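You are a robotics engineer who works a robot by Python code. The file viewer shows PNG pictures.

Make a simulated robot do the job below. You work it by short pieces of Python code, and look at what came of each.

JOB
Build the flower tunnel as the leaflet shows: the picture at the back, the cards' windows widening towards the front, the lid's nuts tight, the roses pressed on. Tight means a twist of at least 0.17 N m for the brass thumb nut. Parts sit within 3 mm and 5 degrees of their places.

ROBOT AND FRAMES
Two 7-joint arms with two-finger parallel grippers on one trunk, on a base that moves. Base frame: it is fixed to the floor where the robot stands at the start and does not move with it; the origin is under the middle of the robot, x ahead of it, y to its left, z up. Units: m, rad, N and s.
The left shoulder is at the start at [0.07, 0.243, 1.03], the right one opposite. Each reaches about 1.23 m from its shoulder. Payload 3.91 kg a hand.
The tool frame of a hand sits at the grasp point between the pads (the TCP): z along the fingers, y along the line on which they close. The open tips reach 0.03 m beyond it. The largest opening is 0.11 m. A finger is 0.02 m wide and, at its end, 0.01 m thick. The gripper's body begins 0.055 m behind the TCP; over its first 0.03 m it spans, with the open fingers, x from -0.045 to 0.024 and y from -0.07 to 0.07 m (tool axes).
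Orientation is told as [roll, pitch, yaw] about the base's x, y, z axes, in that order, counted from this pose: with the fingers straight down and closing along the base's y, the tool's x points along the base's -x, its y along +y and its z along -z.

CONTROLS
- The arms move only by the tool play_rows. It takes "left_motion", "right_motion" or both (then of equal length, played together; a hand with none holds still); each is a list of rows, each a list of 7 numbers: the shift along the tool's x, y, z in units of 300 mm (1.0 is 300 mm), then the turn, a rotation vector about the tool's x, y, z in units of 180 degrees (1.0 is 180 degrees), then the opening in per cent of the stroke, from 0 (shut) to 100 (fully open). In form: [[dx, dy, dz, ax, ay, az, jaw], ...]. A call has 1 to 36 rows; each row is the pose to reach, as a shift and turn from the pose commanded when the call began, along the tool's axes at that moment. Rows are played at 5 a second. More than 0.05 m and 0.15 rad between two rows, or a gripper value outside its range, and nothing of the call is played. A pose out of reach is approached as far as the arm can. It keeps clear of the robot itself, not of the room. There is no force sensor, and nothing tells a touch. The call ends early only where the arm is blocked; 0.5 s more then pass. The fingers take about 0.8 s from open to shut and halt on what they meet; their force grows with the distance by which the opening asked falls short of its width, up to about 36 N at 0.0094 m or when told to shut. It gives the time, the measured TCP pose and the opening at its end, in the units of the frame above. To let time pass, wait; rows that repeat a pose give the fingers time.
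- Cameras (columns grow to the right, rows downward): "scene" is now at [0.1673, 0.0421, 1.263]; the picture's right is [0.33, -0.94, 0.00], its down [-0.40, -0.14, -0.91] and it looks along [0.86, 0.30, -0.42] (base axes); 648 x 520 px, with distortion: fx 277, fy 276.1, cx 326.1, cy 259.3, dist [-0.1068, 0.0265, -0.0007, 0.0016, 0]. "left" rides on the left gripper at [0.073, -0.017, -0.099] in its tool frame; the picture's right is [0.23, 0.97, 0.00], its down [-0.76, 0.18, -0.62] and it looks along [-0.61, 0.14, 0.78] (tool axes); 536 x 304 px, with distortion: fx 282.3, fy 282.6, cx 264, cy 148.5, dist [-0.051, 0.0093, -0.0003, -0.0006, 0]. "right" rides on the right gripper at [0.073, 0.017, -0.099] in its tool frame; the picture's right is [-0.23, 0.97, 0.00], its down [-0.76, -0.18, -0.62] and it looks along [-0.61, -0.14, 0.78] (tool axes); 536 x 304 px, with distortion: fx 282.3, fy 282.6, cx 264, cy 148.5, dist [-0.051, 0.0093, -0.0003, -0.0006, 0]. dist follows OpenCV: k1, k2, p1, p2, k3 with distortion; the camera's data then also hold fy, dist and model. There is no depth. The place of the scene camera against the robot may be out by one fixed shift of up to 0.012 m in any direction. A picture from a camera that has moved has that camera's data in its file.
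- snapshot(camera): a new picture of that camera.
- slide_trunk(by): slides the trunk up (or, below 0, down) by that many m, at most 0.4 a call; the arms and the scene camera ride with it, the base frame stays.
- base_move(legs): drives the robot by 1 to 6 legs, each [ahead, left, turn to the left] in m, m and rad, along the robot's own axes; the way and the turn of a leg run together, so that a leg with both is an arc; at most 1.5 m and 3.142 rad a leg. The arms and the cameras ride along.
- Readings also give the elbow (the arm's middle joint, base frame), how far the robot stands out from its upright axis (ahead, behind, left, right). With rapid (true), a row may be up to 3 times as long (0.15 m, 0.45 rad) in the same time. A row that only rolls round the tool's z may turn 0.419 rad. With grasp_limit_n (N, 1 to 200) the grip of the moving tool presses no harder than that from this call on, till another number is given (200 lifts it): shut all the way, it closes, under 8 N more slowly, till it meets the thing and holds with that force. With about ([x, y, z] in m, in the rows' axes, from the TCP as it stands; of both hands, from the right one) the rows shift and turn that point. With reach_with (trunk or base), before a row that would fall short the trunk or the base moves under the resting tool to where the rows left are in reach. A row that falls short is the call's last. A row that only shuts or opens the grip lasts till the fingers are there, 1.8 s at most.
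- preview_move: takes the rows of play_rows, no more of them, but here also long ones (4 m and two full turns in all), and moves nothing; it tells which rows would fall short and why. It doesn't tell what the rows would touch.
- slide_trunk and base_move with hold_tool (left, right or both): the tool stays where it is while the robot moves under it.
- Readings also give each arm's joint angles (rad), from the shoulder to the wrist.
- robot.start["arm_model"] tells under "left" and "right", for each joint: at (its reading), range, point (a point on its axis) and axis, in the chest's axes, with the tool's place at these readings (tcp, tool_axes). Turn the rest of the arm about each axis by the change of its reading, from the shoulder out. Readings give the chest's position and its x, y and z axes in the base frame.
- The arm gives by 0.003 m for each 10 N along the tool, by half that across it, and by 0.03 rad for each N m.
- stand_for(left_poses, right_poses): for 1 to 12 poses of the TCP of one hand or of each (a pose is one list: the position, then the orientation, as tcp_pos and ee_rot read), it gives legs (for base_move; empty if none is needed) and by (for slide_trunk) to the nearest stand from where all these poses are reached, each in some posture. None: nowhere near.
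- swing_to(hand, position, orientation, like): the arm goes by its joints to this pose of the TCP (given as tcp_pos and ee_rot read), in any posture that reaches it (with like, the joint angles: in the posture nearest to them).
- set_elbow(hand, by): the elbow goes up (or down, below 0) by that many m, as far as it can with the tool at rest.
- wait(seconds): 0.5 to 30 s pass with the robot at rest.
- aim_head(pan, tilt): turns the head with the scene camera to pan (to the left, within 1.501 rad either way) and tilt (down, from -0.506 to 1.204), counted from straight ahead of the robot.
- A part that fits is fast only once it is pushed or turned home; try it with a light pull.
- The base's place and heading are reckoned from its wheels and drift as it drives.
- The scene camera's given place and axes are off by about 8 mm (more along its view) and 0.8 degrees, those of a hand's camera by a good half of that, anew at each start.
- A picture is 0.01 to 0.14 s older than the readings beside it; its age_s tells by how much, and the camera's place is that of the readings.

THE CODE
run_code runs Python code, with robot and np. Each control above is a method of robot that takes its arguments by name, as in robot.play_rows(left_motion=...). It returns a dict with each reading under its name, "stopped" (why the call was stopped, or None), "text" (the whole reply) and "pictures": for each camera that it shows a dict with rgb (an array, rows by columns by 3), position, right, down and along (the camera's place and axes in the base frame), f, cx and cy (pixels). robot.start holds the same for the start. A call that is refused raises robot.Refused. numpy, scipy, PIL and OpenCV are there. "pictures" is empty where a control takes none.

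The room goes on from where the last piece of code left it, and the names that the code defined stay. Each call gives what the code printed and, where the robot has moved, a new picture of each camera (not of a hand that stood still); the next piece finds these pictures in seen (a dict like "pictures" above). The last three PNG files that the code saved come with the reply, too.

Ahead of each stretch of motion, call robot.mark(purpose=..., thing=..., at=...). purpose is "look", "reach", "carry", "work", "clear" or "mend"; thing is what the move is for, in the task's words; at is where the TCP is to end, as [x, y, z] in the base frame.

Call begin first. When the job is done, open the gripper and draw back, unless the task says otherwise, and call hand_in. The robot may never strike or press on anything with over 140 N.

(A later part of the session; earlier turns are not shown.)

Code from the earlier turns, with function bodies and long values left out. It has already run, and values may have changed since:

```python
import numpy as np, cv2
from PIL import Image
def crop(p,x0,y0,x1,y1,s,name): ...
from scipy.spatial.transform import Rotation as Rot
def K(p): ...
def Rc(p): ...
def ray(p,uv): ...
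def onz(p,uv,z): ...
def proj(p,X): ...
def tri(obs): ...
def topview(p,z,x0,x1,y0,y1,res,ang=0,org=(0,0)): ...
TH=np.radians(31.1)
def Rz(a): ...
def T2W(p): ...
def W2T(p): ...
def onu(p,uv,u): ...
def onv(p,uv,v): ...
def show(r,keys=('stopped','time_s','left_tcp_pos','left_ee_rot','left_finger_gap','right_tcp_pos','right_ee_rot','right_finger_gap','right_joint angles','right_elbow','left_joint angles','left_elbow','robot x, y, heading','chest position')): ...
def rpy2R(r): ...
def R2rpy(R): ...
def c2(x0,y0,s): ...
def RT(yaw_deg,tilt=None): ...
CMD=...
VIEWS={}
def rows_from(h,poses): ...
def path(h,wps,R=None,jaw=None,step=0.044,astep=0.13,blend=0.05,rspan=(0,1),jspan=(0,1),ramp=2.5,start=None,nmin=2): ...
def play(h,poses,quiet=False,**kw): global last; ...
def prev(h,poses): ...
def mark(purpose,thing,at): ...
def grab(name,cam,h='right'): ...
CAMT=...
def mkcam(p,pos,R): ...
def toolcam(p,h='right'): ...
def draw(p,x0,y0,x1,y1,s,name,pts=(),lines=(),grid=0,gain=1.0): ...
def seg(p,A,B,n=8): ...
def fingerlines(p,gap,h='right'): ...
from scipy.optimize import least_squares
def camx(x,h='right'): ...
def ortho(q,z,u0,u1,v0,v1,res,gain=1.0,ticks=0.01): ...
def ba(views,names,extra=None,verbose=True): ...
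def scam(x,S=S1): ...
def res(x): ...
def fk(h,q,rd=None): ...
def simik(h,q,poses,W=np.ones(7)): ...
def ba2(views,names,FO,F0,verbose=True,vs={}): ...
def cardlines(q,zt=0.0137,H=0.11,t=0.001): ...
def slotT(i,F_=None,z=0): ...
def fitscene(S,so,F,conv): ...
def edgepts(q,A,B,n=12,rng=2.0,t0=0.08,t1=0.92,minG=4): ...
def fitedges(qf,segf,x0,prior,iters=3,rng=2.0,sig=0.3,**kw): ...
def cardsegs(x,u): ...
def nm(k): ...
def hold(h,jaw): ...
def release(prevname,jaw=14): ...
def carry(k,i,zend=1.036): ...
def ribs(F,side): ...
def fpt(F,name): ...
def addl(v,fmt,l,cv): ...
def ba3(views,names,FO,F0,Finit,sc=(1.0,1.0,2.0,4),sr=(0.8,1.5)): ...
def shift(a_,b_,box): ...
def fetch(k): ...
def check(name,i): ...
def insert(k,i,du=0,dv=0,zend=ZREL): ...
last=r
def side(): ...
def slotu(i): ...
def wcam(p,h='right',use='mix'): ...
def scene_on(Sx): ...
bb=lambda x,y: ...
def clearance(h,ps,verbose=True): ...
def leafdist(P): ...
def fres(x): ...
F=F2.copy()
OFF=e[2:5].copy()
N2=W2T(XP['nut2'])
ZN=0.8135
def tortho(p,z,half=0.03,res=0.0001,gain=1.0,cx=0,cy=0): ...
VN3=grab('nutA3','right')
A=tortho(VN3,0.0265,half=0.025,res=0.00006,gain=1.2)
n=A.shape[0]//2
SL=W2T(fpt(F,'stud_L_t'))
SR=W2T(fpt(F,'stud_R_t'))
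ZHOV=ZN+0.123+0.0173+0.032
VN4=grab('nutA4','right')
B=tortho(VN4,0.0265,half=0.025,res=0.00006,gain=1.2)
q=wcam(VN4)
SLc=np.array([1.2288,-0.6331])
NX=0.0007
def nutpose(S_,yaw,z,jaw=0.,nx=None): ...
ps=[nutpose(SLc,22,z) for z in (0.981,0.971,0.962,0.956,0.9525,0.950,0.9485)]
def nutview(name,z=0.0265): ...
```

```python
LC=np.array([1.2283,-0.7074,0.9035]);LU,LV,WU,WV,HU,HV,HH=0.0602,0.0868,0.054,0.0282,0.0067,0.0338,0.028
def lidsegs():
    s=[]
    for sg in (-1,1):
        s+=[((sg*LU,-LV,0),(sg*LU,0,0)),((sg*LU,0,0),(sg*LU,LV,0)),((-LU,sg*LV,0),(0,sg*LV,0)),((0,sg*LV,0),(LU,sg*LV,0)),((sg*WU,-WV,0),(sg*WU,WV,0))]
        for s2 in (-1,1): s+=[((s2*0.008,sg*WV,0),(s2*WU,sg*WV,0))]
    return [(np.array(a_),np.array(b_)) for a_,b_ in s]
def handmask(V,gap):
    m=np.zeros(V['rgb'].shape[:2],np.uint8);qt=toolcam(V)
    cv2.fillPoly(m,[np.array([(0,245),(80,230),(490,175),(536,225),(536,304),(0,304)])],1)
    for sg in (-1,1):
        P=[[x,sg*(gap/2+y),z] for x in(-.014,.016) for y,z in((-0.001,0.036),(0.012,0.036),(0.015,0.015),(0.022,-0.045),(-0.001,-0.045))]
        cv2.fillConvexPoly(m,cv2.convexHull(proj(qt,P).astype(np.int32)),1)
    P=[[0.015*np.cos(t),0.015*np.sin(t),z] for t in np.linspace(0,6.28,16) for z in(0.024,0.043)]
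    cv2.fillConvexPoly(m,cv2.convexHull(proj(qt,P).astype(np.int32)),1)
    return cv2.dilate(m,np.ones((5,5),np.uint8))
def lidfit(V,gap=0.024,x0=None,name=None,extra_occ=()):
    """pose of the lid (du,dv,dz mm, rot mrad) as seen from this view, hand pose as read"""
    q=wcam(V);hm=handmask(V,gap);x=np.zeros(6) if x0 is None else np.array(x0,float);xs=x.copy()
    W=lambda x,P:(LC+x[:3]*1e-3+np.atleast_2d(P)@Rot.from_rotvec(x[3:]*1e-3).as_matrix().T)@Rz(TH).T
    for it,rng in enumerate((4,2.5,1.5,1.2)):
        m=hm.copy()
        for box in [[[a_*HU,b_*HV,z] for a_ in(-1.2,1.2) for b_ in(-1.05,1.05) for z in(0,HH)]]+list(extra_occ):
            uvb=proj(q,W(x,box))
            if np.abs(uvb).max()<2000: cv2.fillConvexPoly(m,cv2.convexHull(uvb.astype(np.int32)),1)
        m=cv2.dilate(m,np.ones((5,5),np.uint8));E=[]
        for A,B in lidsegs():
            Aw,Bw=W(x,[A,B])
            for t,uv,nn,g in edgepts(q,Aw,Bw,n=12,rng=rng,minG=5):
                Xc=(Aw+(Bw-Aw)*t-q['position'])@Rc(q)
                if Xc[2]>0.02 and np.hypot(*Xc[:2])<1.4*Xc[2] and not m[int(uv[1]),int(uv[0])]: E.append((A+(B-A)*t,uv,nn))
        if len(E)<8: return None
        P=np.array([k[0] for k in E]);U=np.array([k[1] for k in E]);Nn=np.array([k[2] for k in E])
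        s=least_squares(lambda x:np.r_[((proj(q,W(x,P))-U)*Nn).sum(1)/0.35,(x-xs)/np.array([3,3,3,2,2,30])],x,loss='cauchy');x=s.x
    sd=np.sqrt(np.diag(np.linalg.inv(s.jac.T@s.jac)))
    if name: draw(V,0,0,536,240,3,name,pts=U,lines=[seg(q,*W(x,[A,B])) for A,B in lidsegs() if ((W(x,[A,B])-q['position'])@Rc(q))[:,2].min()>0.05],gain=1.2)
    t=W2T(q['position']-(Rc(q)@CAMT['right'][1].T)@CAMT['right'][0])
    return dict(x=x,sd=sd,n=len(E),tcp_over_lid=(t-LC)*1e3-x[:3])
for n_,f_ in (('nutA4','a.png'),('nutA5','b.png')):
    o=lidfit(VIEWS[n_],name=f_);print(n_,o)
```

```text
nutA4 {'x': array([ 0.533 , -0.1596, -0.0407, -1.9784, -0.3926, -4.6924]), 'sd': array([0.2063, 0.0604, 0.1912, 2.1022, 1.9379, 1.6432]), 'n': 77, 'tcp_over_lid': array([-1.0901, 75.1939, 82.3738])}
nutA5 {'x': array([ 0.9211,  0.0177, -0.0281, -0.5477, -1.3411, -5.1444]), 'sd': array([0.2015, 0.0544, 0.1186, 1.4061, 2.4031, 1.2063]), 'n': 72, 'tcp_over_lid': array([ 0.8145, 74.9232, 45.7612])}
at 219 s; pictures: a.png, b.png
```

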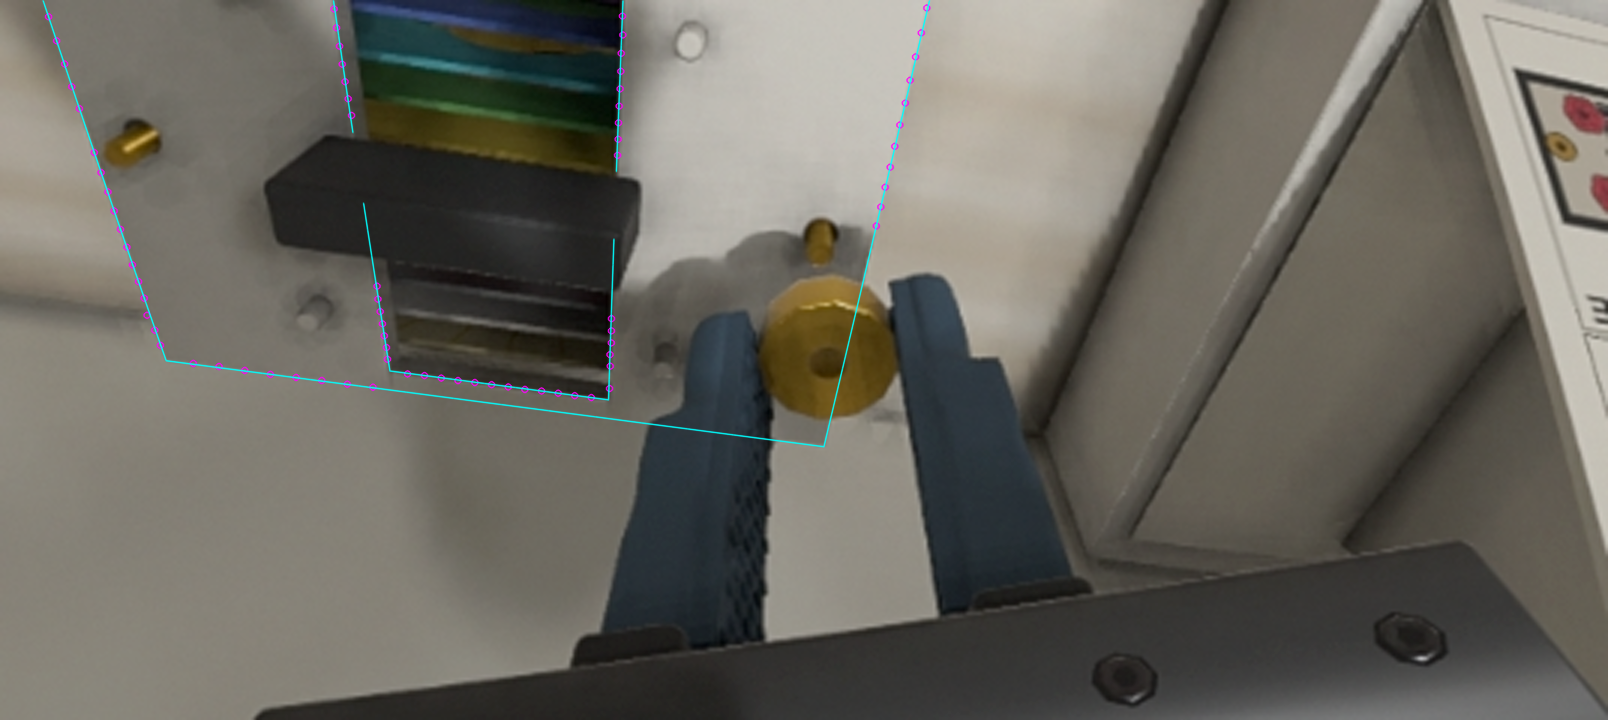

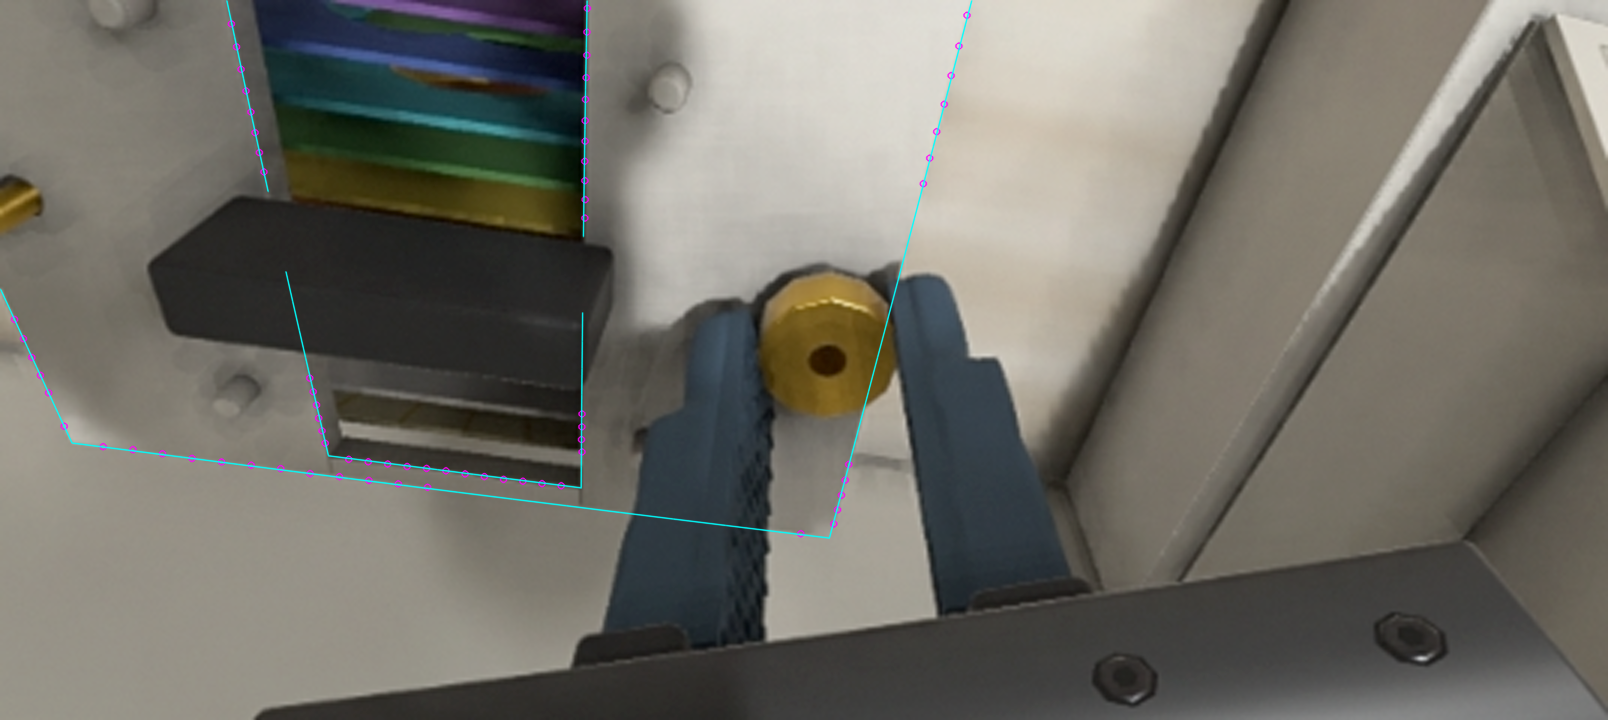

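```python
mark('work','brass thumb nut',[SLc[0],SLc[1],0.9425])
NX=0.001
ps=[nutpose(SLc+[0.0002,0],22,z) for z in (0.947,0.9455,0.945)]
r=play('right',ps)
V=nutview('nutA6');print(lidfit(V))
```

```text
t=219.8 n=3 stop=None cmd=[ 1.2299 -0.6327  0.945 ] err(mm)=[-2.4 -3.7  4.7] rot(mrad)=[-2.4 -2.  -1.8] gap=0.0234 elbow=[ 0.84 -0.96  1.14] q=[1.616, 0.951, -1.6, 1.726, -1.55, 1.567, -2.744] chestz=1.1287
{'x': array([ 0.8578, -0.4272, -2.2056, -0.815 , -2.0135, -4.9456]), 'sd': array([0.2231, 0.0584, 0.132 , 1.5792, 3.3477, 1.4527]), 'n': 72, 'tcp_over_lid': array([ 0.7383, 74.8935, 45.1887])}
at 220 s; pictures: scene, a.png
```

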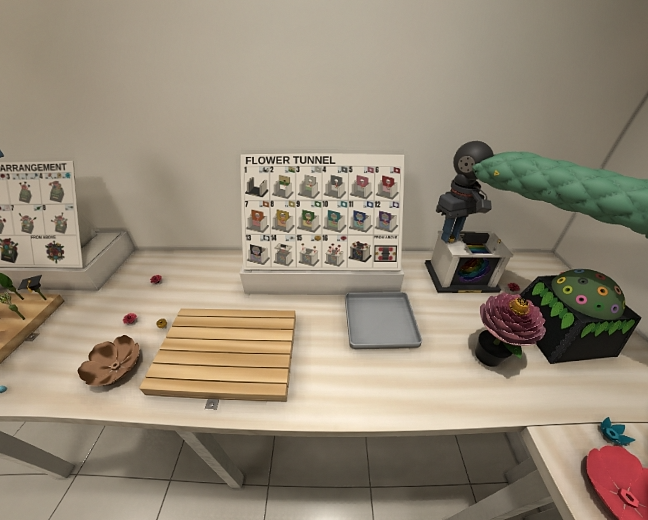

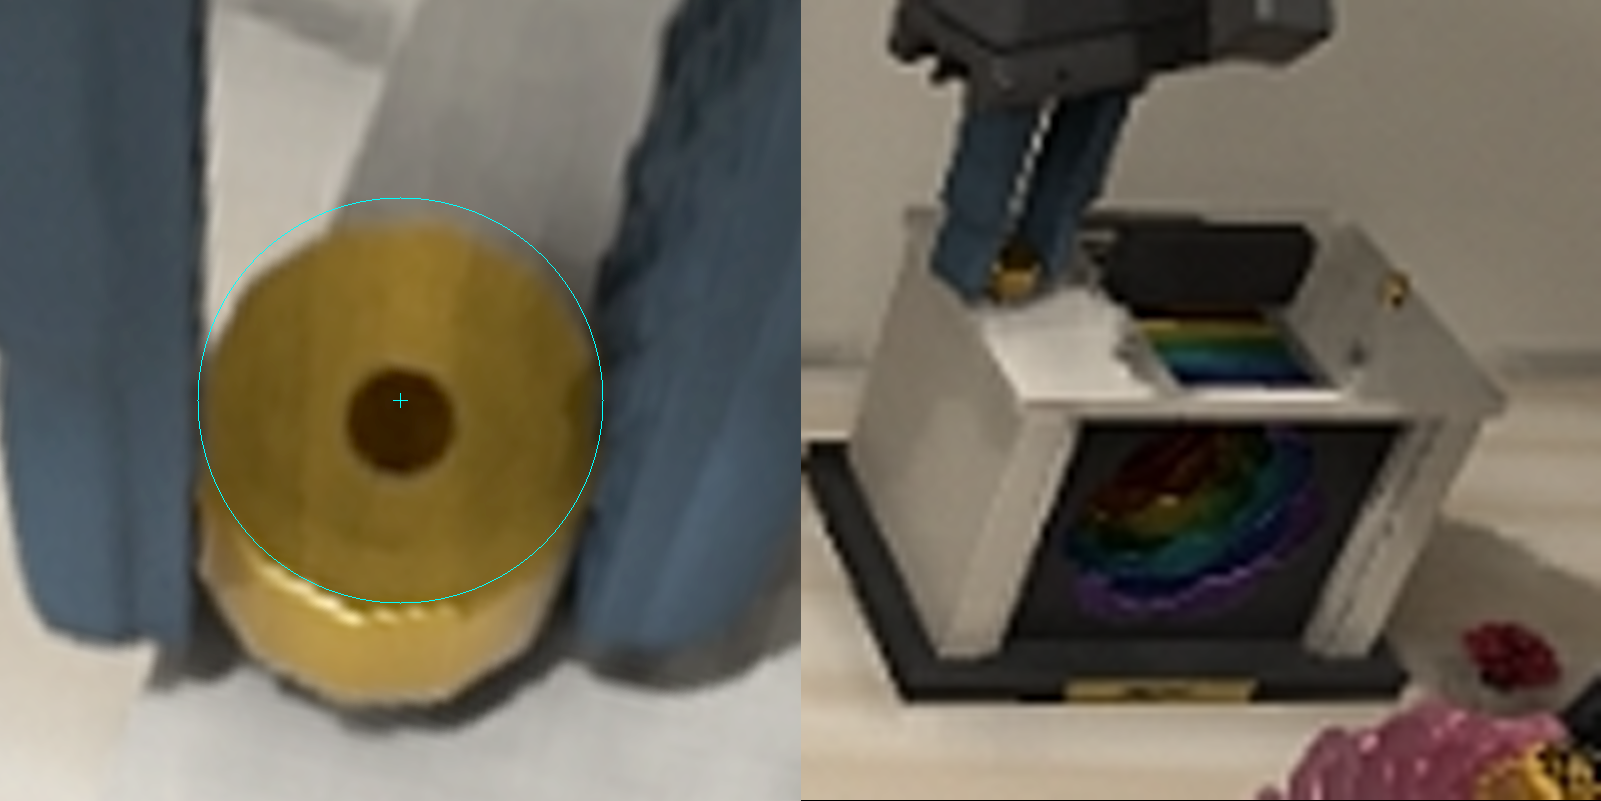

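```python
YAW=[22.]
def turn(S_,deg,z1,jaw=0.,nx=None,**kw):
    y0=YAW[0];z0=W2T(CMD['right'][0])[2];n=int(np.ceil(abs(deg)/8.4))
    ps=[nutpose(S_,y0-deg*(i+1)/n,z0+(z1-z0)*(i+1)/n,jaw,nx) for i in range(n)]
    assert abs(deg)<175
    YAW[0]=y0-deg
    return play('right',ps,**kw)
SLc=SLc+[0.0002,0]
r=turn(SLc,90,0.946)
V=nutview('nutA7');print(lidfit(V,name='b.png'))
```

```text
t=222.4 n=11 stop=None cmd=[ 1.2294 -0.634   0.946 ] err(mm)=[-2.9 -2.6  3.4] rot(mrad)=[-6.   4.1  0. ] gap=0.023 elbow=[ 0.84 -0.96  1.14] q=[1.607, 0.953, -1.593, 1.726, -1.555, 1.574, -1.176] chestz=1.1306
{'x': array([-1.1353, -0.3005,  0.387 ,  4.0888,  0.1765, -8.4391]), 'sd': array([0.1171, 0.1512, 0.266 , 4.0396, 1.9095, 1.7564]), 'n': 46, 'tcp_over_lid': array([ 1.9319, 74.0228, 42.9462])}
at 222 s; pictures: scene, right, a.png, b.png
```

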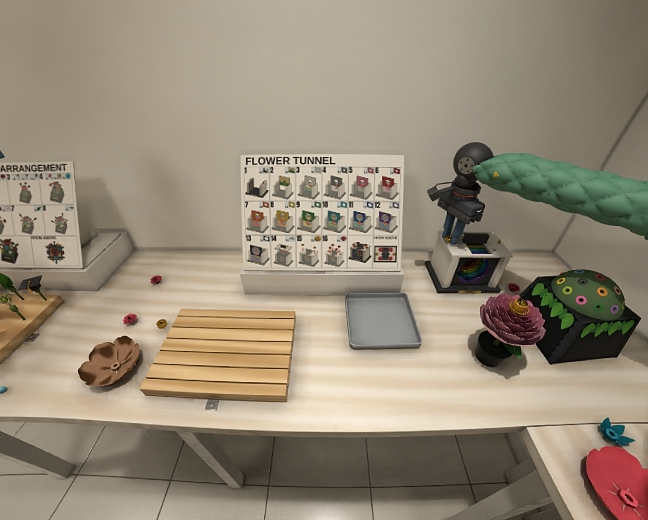

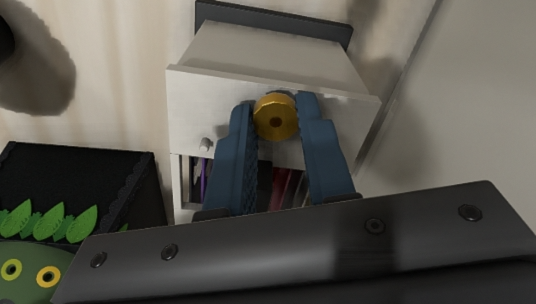

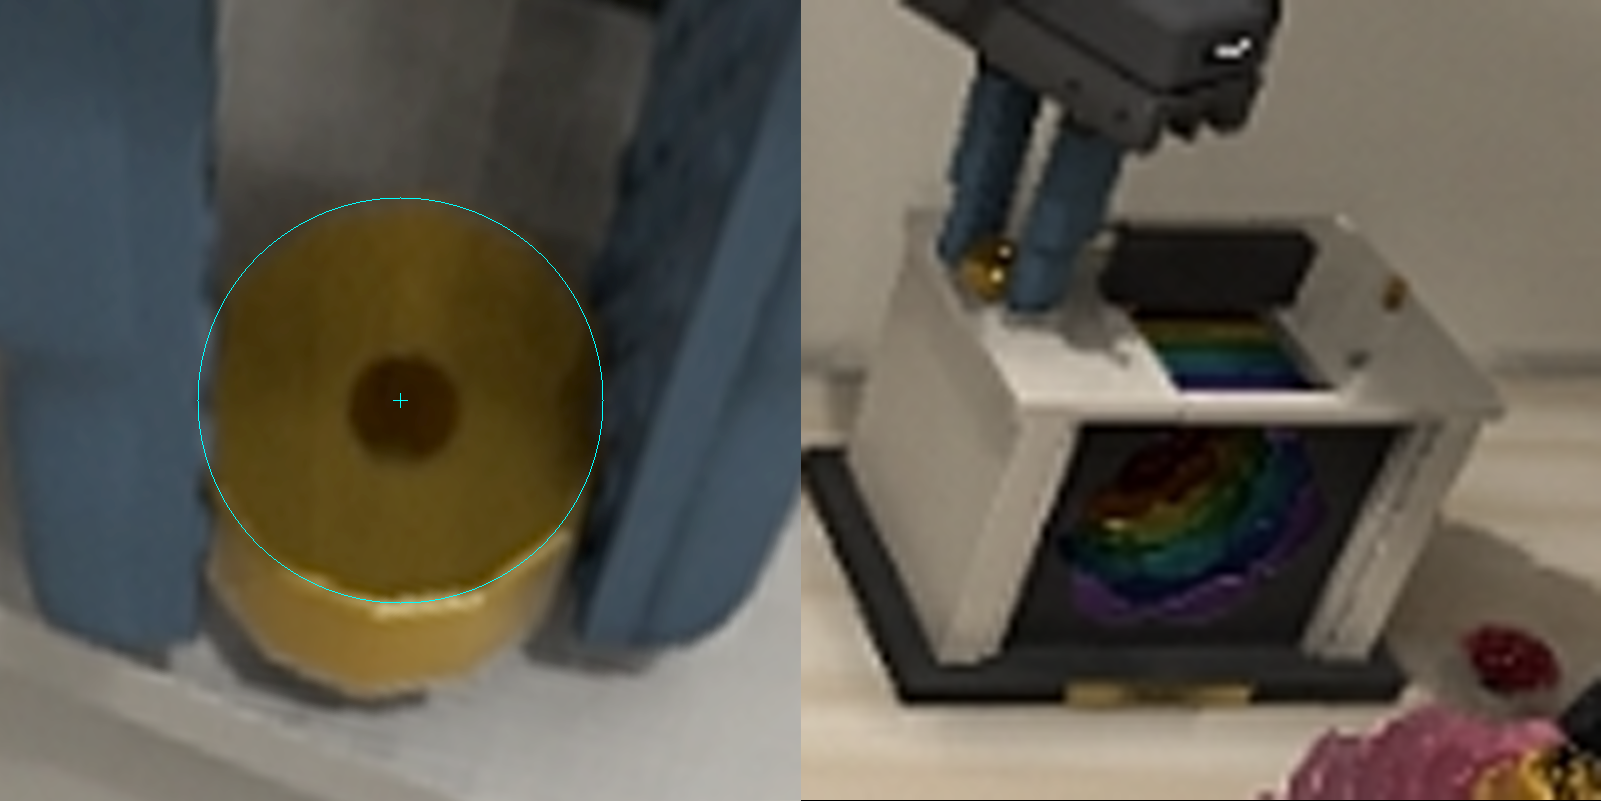

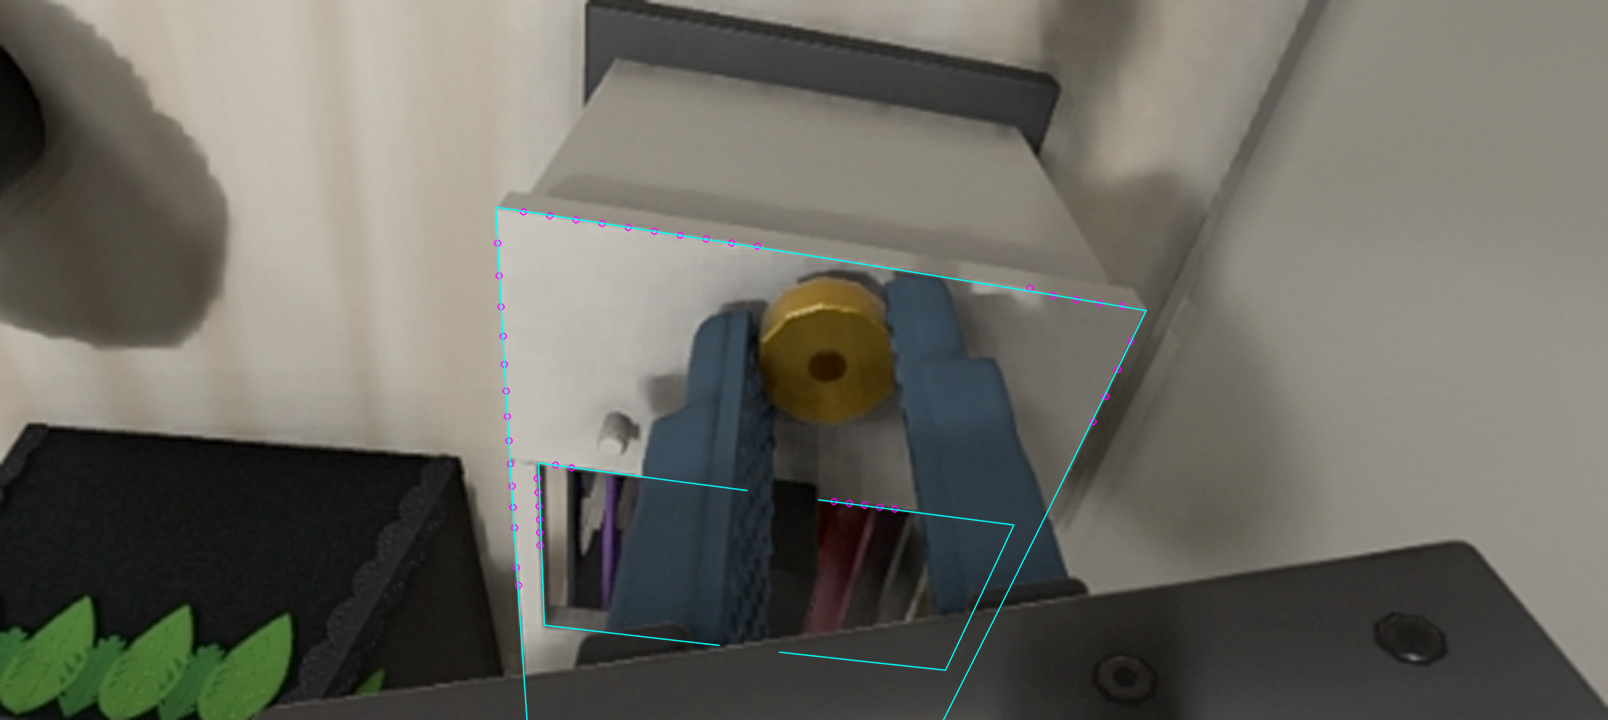

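```python
def nuthole(V,z=0.0265):
    res=0.0001;half=0.012;B=tortho(V,z,half=half,res=res);g=cv2.GaussianBlur(B.astype(np.float32)[...,1],(0,0),1.0)
    n=B.shape[0];yy,xx=np.mgrid[-45:46,-45:46];rr=np.hypot(xx,yy)
    k=np.where((rr>24)&(rr<32),-1.,0)+np.where((rr>34)&(rr<43),1.,0);k[k<0]/=(k<0).sum();k[k>0]/=(k>0).sum()
    sc=cv2.filter2D(g,-1,k.astype(np.float32));sc=sc[70:n-70,70:n-70];i,j=np.unravel_index(np.argmax(sc),sc.shape)
    x=(i+70)*res-half;y=half-(j+70)*res
    return np.array([x,y,z]),proj(toolcam(V),[x,y,z])[0]
def nutheight(V,side=1,x0=None):
    o=lidfit(V,x0=x0);x=o['x'];P,uv=nuthole(V);q=wcam(V);c0,d=ray(q,uv);c0=W2T(c0);d=W2T(d)
    Rl=Rot.from_rotvec(x[3:]*1e-3).as_matrix();c0=Rl.T@(c0-LC-x[:3]*1e-3);d=Rl.T@d
    S_=np.array([0.0002,side*0.0745]);t=((S_-c0[:2])@d[:2])/(d[:2]@d[:2]);X=c0+t*d
    print('hole in tool',np.round(P[:2]*1e3,2),'nut top over lid %.1f'%(X[2]*1e3),'side miss %.1f'%(np.linalg.norm(X[:2]-S_)*1e3),'tcp over lid',np.round(o['tcp_over_lid'],1),'lid',np.round(x,1),'n',o['n'])
    return X[2],o
for n_ in ('nutA5','nutA6','nutA7'): nutheight(VIEWS[n_])
```

```text
hole in tool [1.6 0.1] nut top over lid 17.4 side miss 0.1 tcp over lid [ 0.8 74.9 45.8] lid [ 0.9  0.  -0.  -0.5 -1.3 -5.1] n 72
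hole in tool [1.3 0. ] nut top over lid 17.3 side miss 0.1 tcp over lid [ 0.7 74.9 45.2] lid [ 0.9 -0.4 -2.2 -0.8 -2.  -4.9] n 72
hole in tool [ 0.5 -0.2] nut top over lid 16.6 side miss 0.6 tcp over lid [ 1.9 74.  42.9] lid [-1.1 -0.3  0.4  4.1  0.2 -8.4] n 46
at 222 s; pictures: none, as the robot has not moved
```

```python
NX=0.0004;SLc=np.array([1.2286,-0.6331])
ps=[nutpose(SLc,YAW[0]-120*(i+1)/15,0.946-0.0018*(i+1)/15) for i in range(15)];m=clearance('right',ps)
r=turn(SLc,120,0.9442)
V=nutview('nutA8');nutheight(V);lidfit(V,name='b.png');
```

```text
min clear: forearm-leaflet, hand-leaflet, elbow-wall, hand-backwall, lowest forearm [0.114 0.023 0.069 0.028 1.053] q end [ 1.6   0.93 -1.61  1.7  -1.56  1.56  0.92] q2min 0.93 q7 -1.04 0.92
t=225.7 n=15 stop=None cmd=[ 1.2282 -0.633   0.9442] err(mm)=[-2.1 -2.8  4.9] rot(mrad)=[-0.4  4.1  0.4] gap=0.0226 elbow=[ 0.84 -0.96  1.15] q=[1.623, 0.953, -1.614, 1.73, -1.543, 1.56, 0.918] chestz=1.1283
hole in tool [ 0.1 -0.3] nut top over lid 15.3 side miss 0.6 tcp over lid [ 1.5 74.7 42.6] lid [-1.5 -0.1 -0.3 -1.  -0.  -8.5] n 63
at 226 s; pictures: scene, right, a.png, b.png
```

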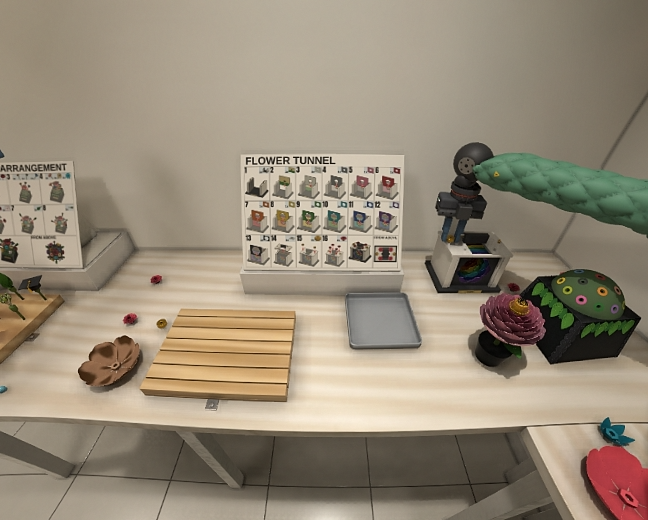

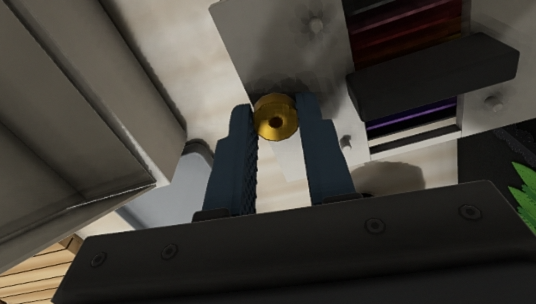

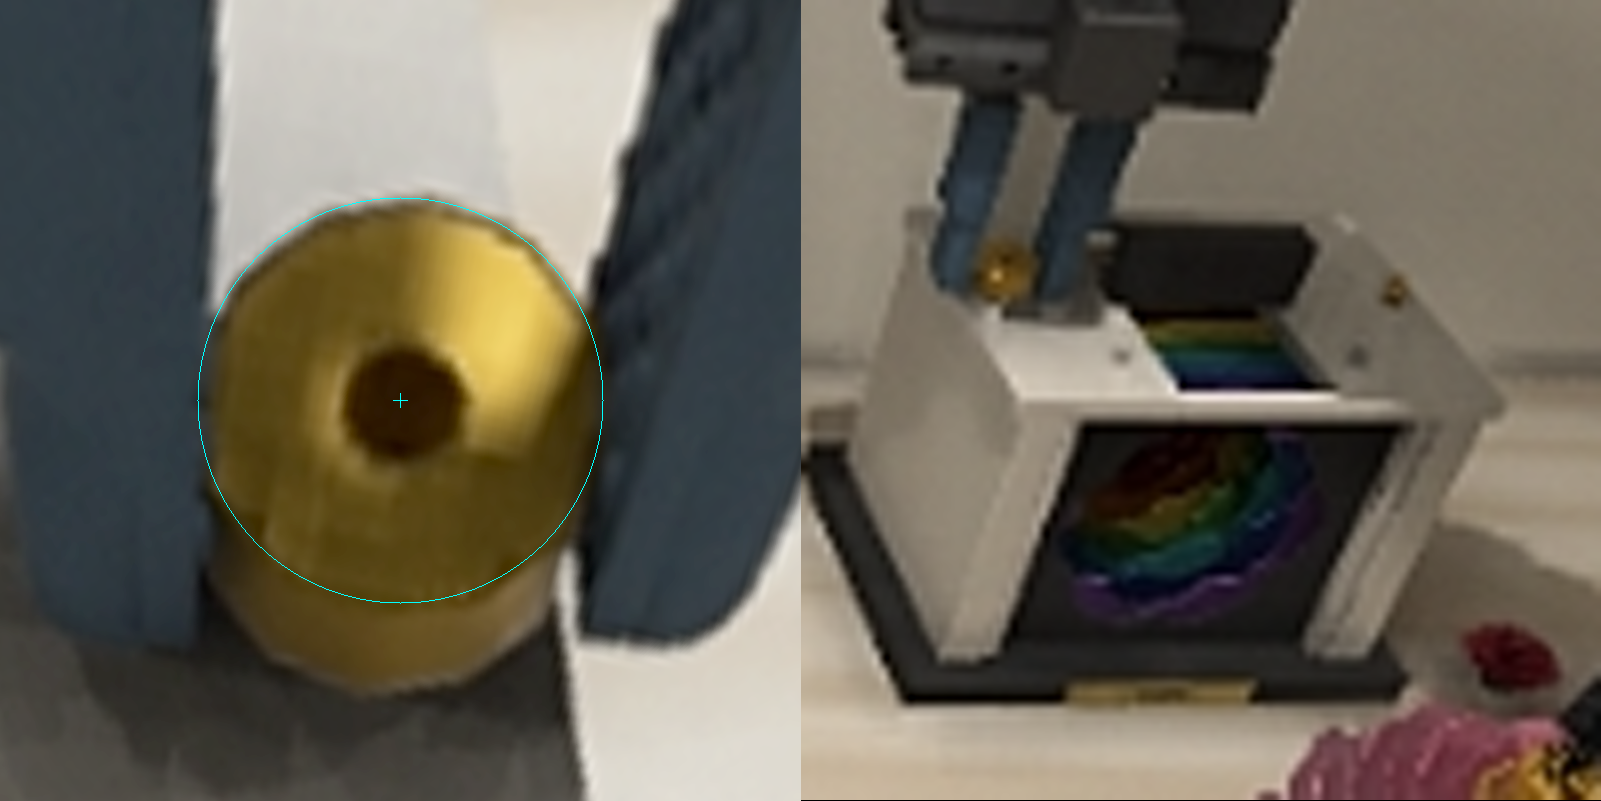

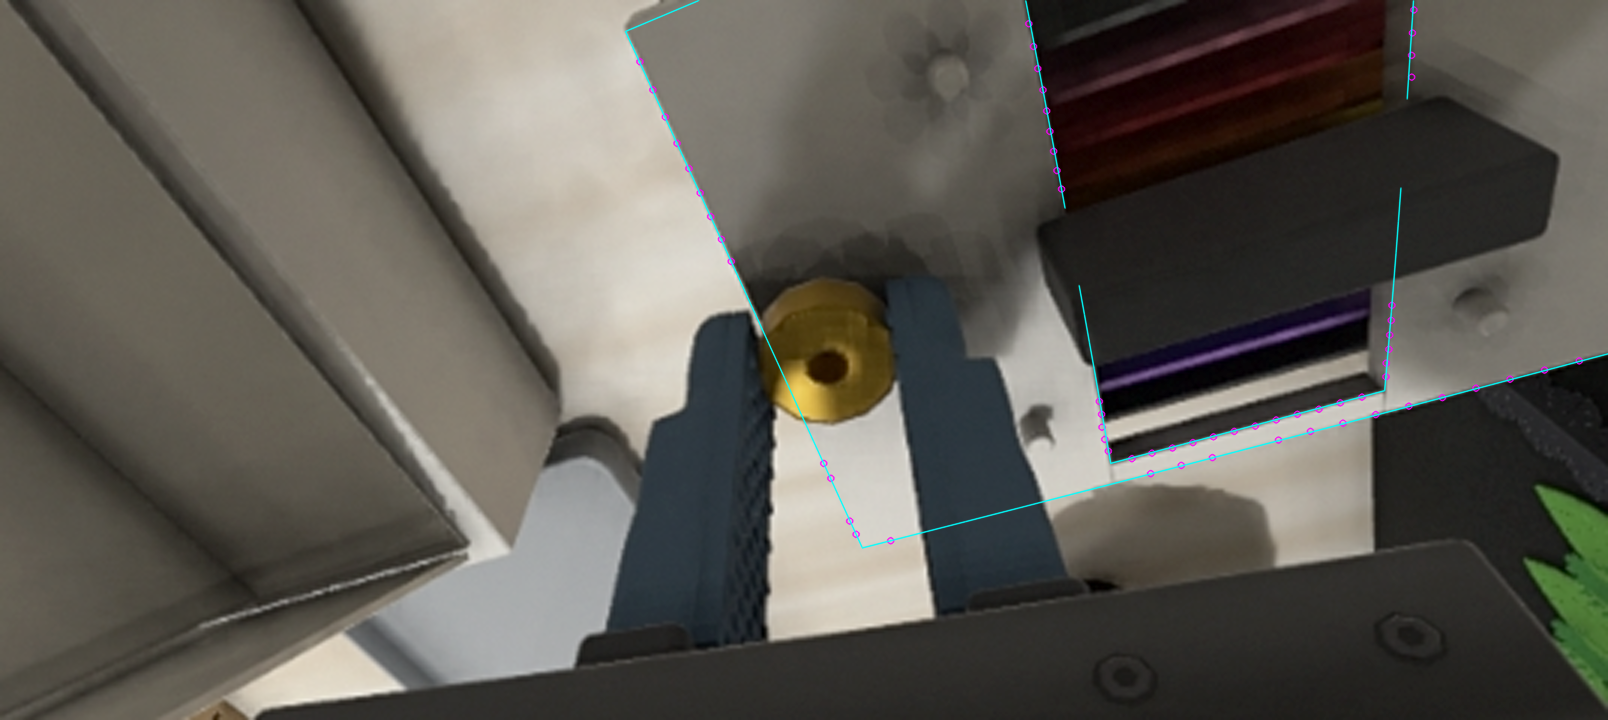

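```python
NX=0.0
r=turn(SLc,108,0.9436)
V=nutview('nutA9');nutheight(V);lidfit(V,name='b.png');
```

```text
t=228.7 n=13 stop=None cmd=[ 1.2286 -0.6331  0.9436] err(mm)=[-1.3 -1.2  4.3] rot(mrad)=[1.3 0.5 0.2] gap=0.0226 elbow=[ 0.84 -0.96  1.15] q=[1.62, 0.953, -1.614, 1.728, -1.545, 1.553, 2.803] chestz=1.1309
hole in tool [ 0.  -0.2] nut top over lid 16.8 side miss 0.5 tcp over lid [ 1.2 75.  41.8] lid [-0.4  0.4 -0.4 -4.  -0.2 -3.9] n 50
at 229 s; pictures: scene, right, a.png, b.png
```

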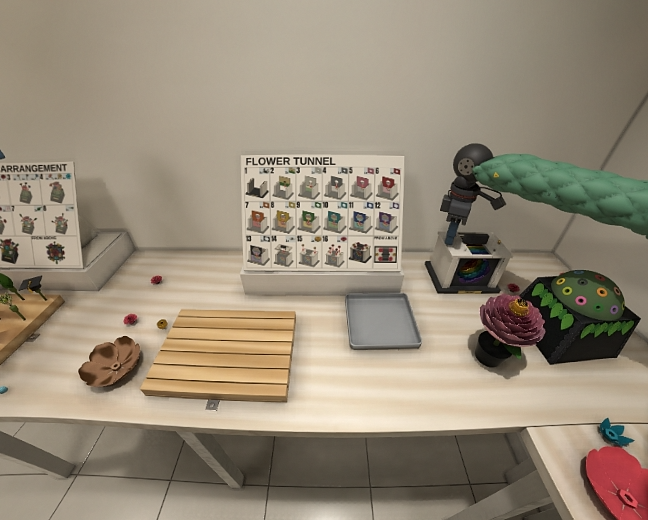

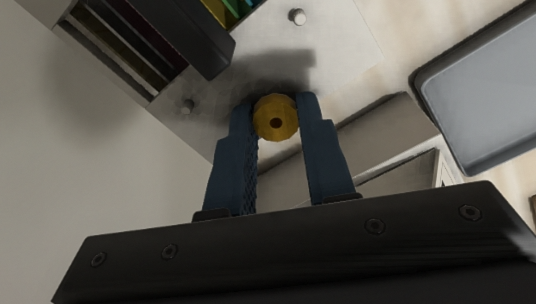

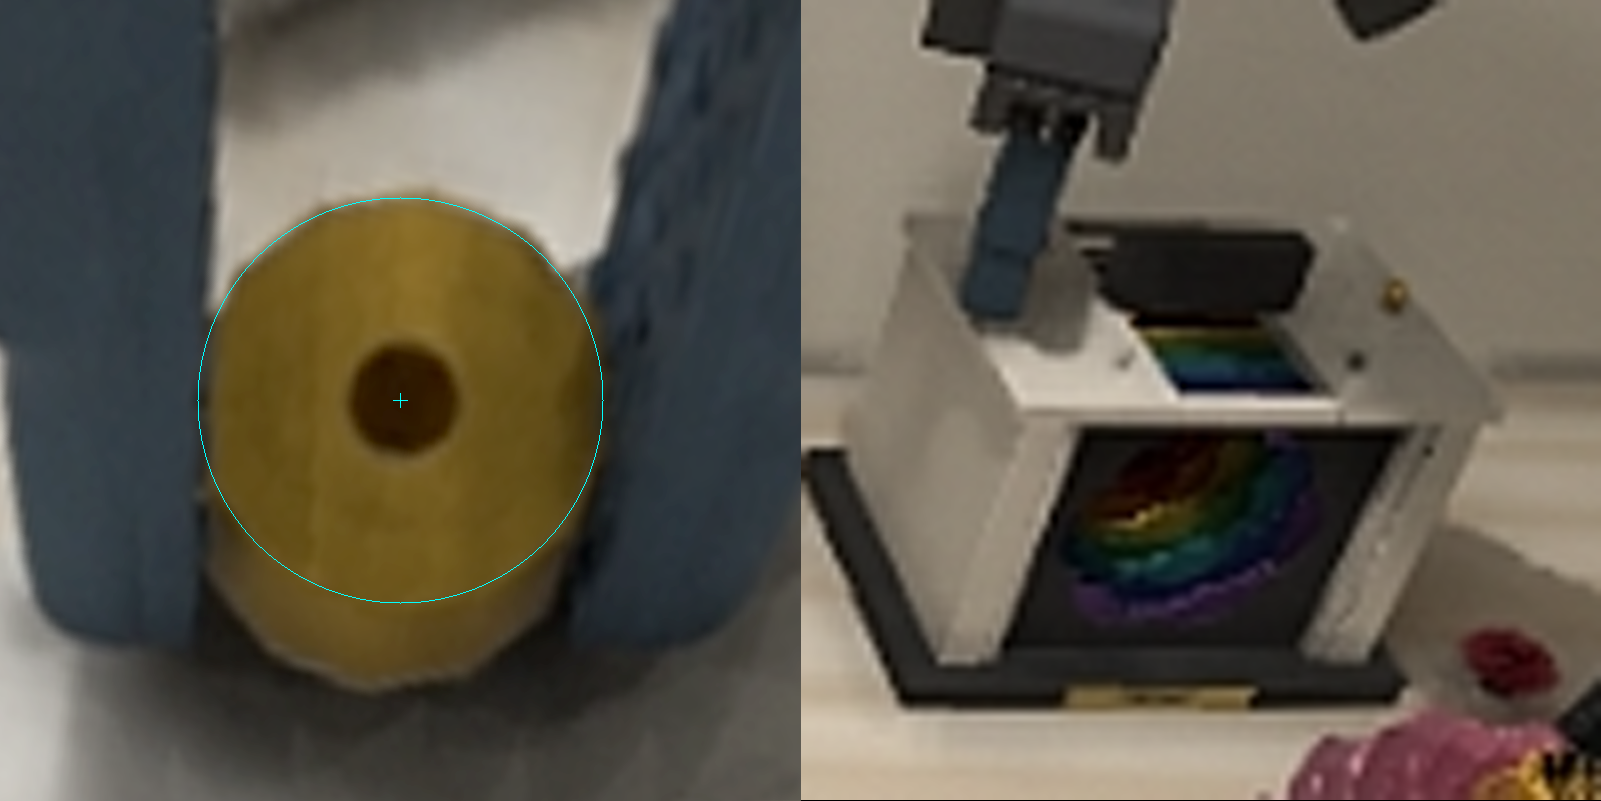

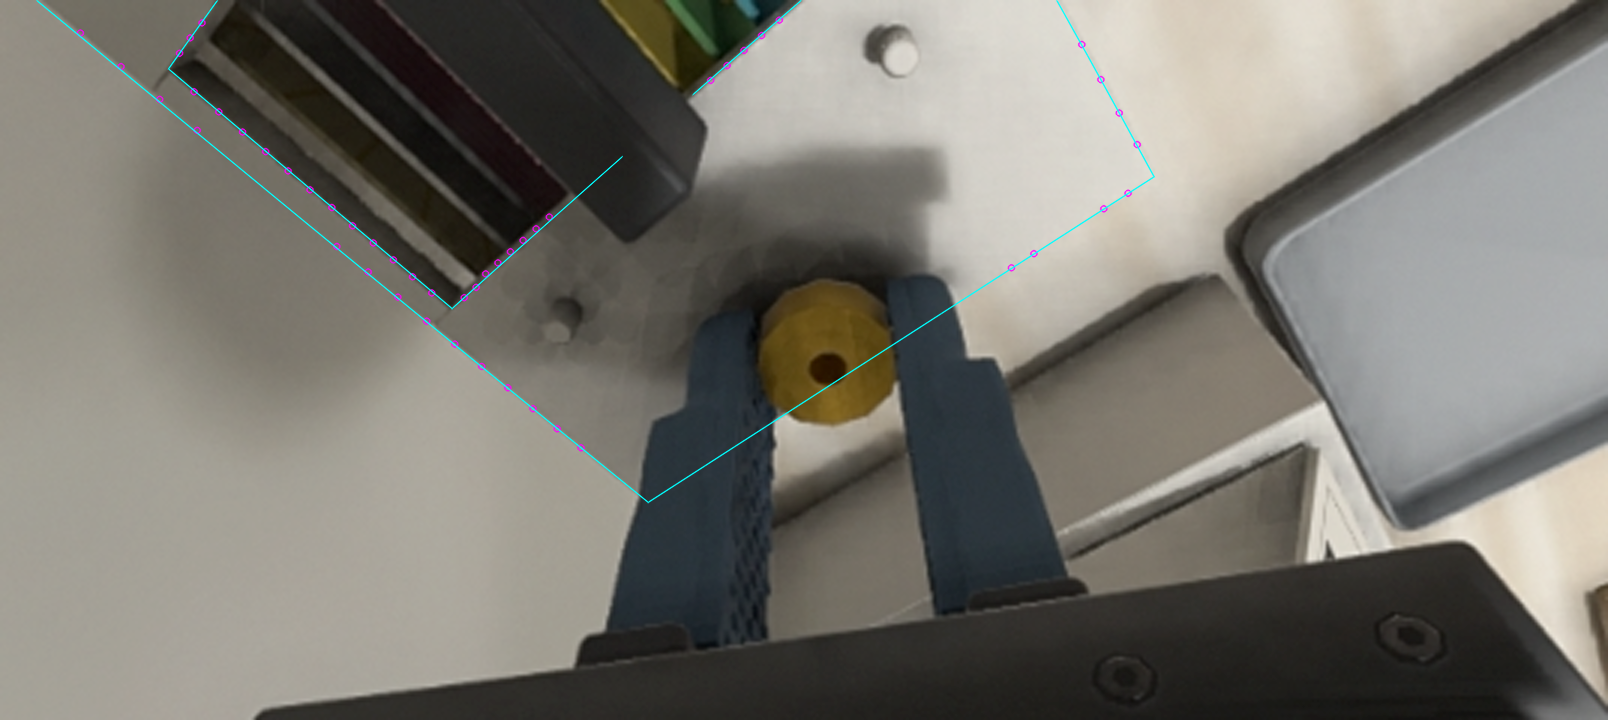

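```python
def playroll(poses,total,**kw):
    """like play, but with the roll unwrapped; total: list of roll angles (rad, about tool z)"""
    global last
    rows=rows_from('right',poses)
    for rw,t in zip(rows,total): rw[3:6]=[0.,0.,float(t/np.pi)]
    r=robot.play_rows(right_motion=rows,**kw);last=r
    CMD['right']=[poses[-1][0].copy(),poses[-1][1].copy(),poses[-1][2]]
    r['dp']=W2T(np.array(r['right_tcp_pos'])-CMD['right'][0]);r['dr']=W2T(Rot.from_matrix(rpy2R(r['right_ee_rot'])@CMD['right'][1].T).as_rotvec())
    print(f"t={r['time_s']} n={len(poses)} stop={r['stopped']} cmd={W2T(CMD['right'][0])} yaw={YAW[0]:.0f} err={np.round(r['dp']*1e3-OFF,1)} rot={np.round(r['dr']*1e3,1)} gap={r['right_finger_gap']} q7={r['right_joint angles'][6]}")
    return r
def rewind(S_,yaw,z,jaw=32.,close=False):
    y0=YAW[0];n=int(np.ceil((yaw-y0)/23.5));ys=[y0,y0]+list(y0+(yaw-y0)*(np.arange(n)+1)/n)
    ps=[nutpose(S_,y,z,jaw,0) for y in ys];ps[0]=nutpose(S_,y0,z,0.,0)
    if close: ps.append(nutpose(S_,yaw,z,0.,0));ys.append(yaw)
    YAW[0]=yaw
    return playroll(ps,[np.radians(y0-y) for y in ys])
r=rewind(SLc,22,0.9468)
V=nutview('nutA10');lidfit(V,gap=0.035,name='b.png');nutheight(V);
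```

```text
t=232.5 n=16 stop=None cmd=[ 1.2286 -0.6331  0.9468] yaw=22 err=[ 0.   0.5 -0.3] rot=[-1.   5.   6.2] gap=0.0345 q7=-2.751
hole in tool [-1.6  0.1] nut top over lid 16.7 side miss 0.1 tcp over lid [-0.5 74.  42.7] lid [ 0.9  0.5  0.4  0.6 -1.2 -4. ] n 75
at 232 s; pictures: scene, right, a.png, b.png
```

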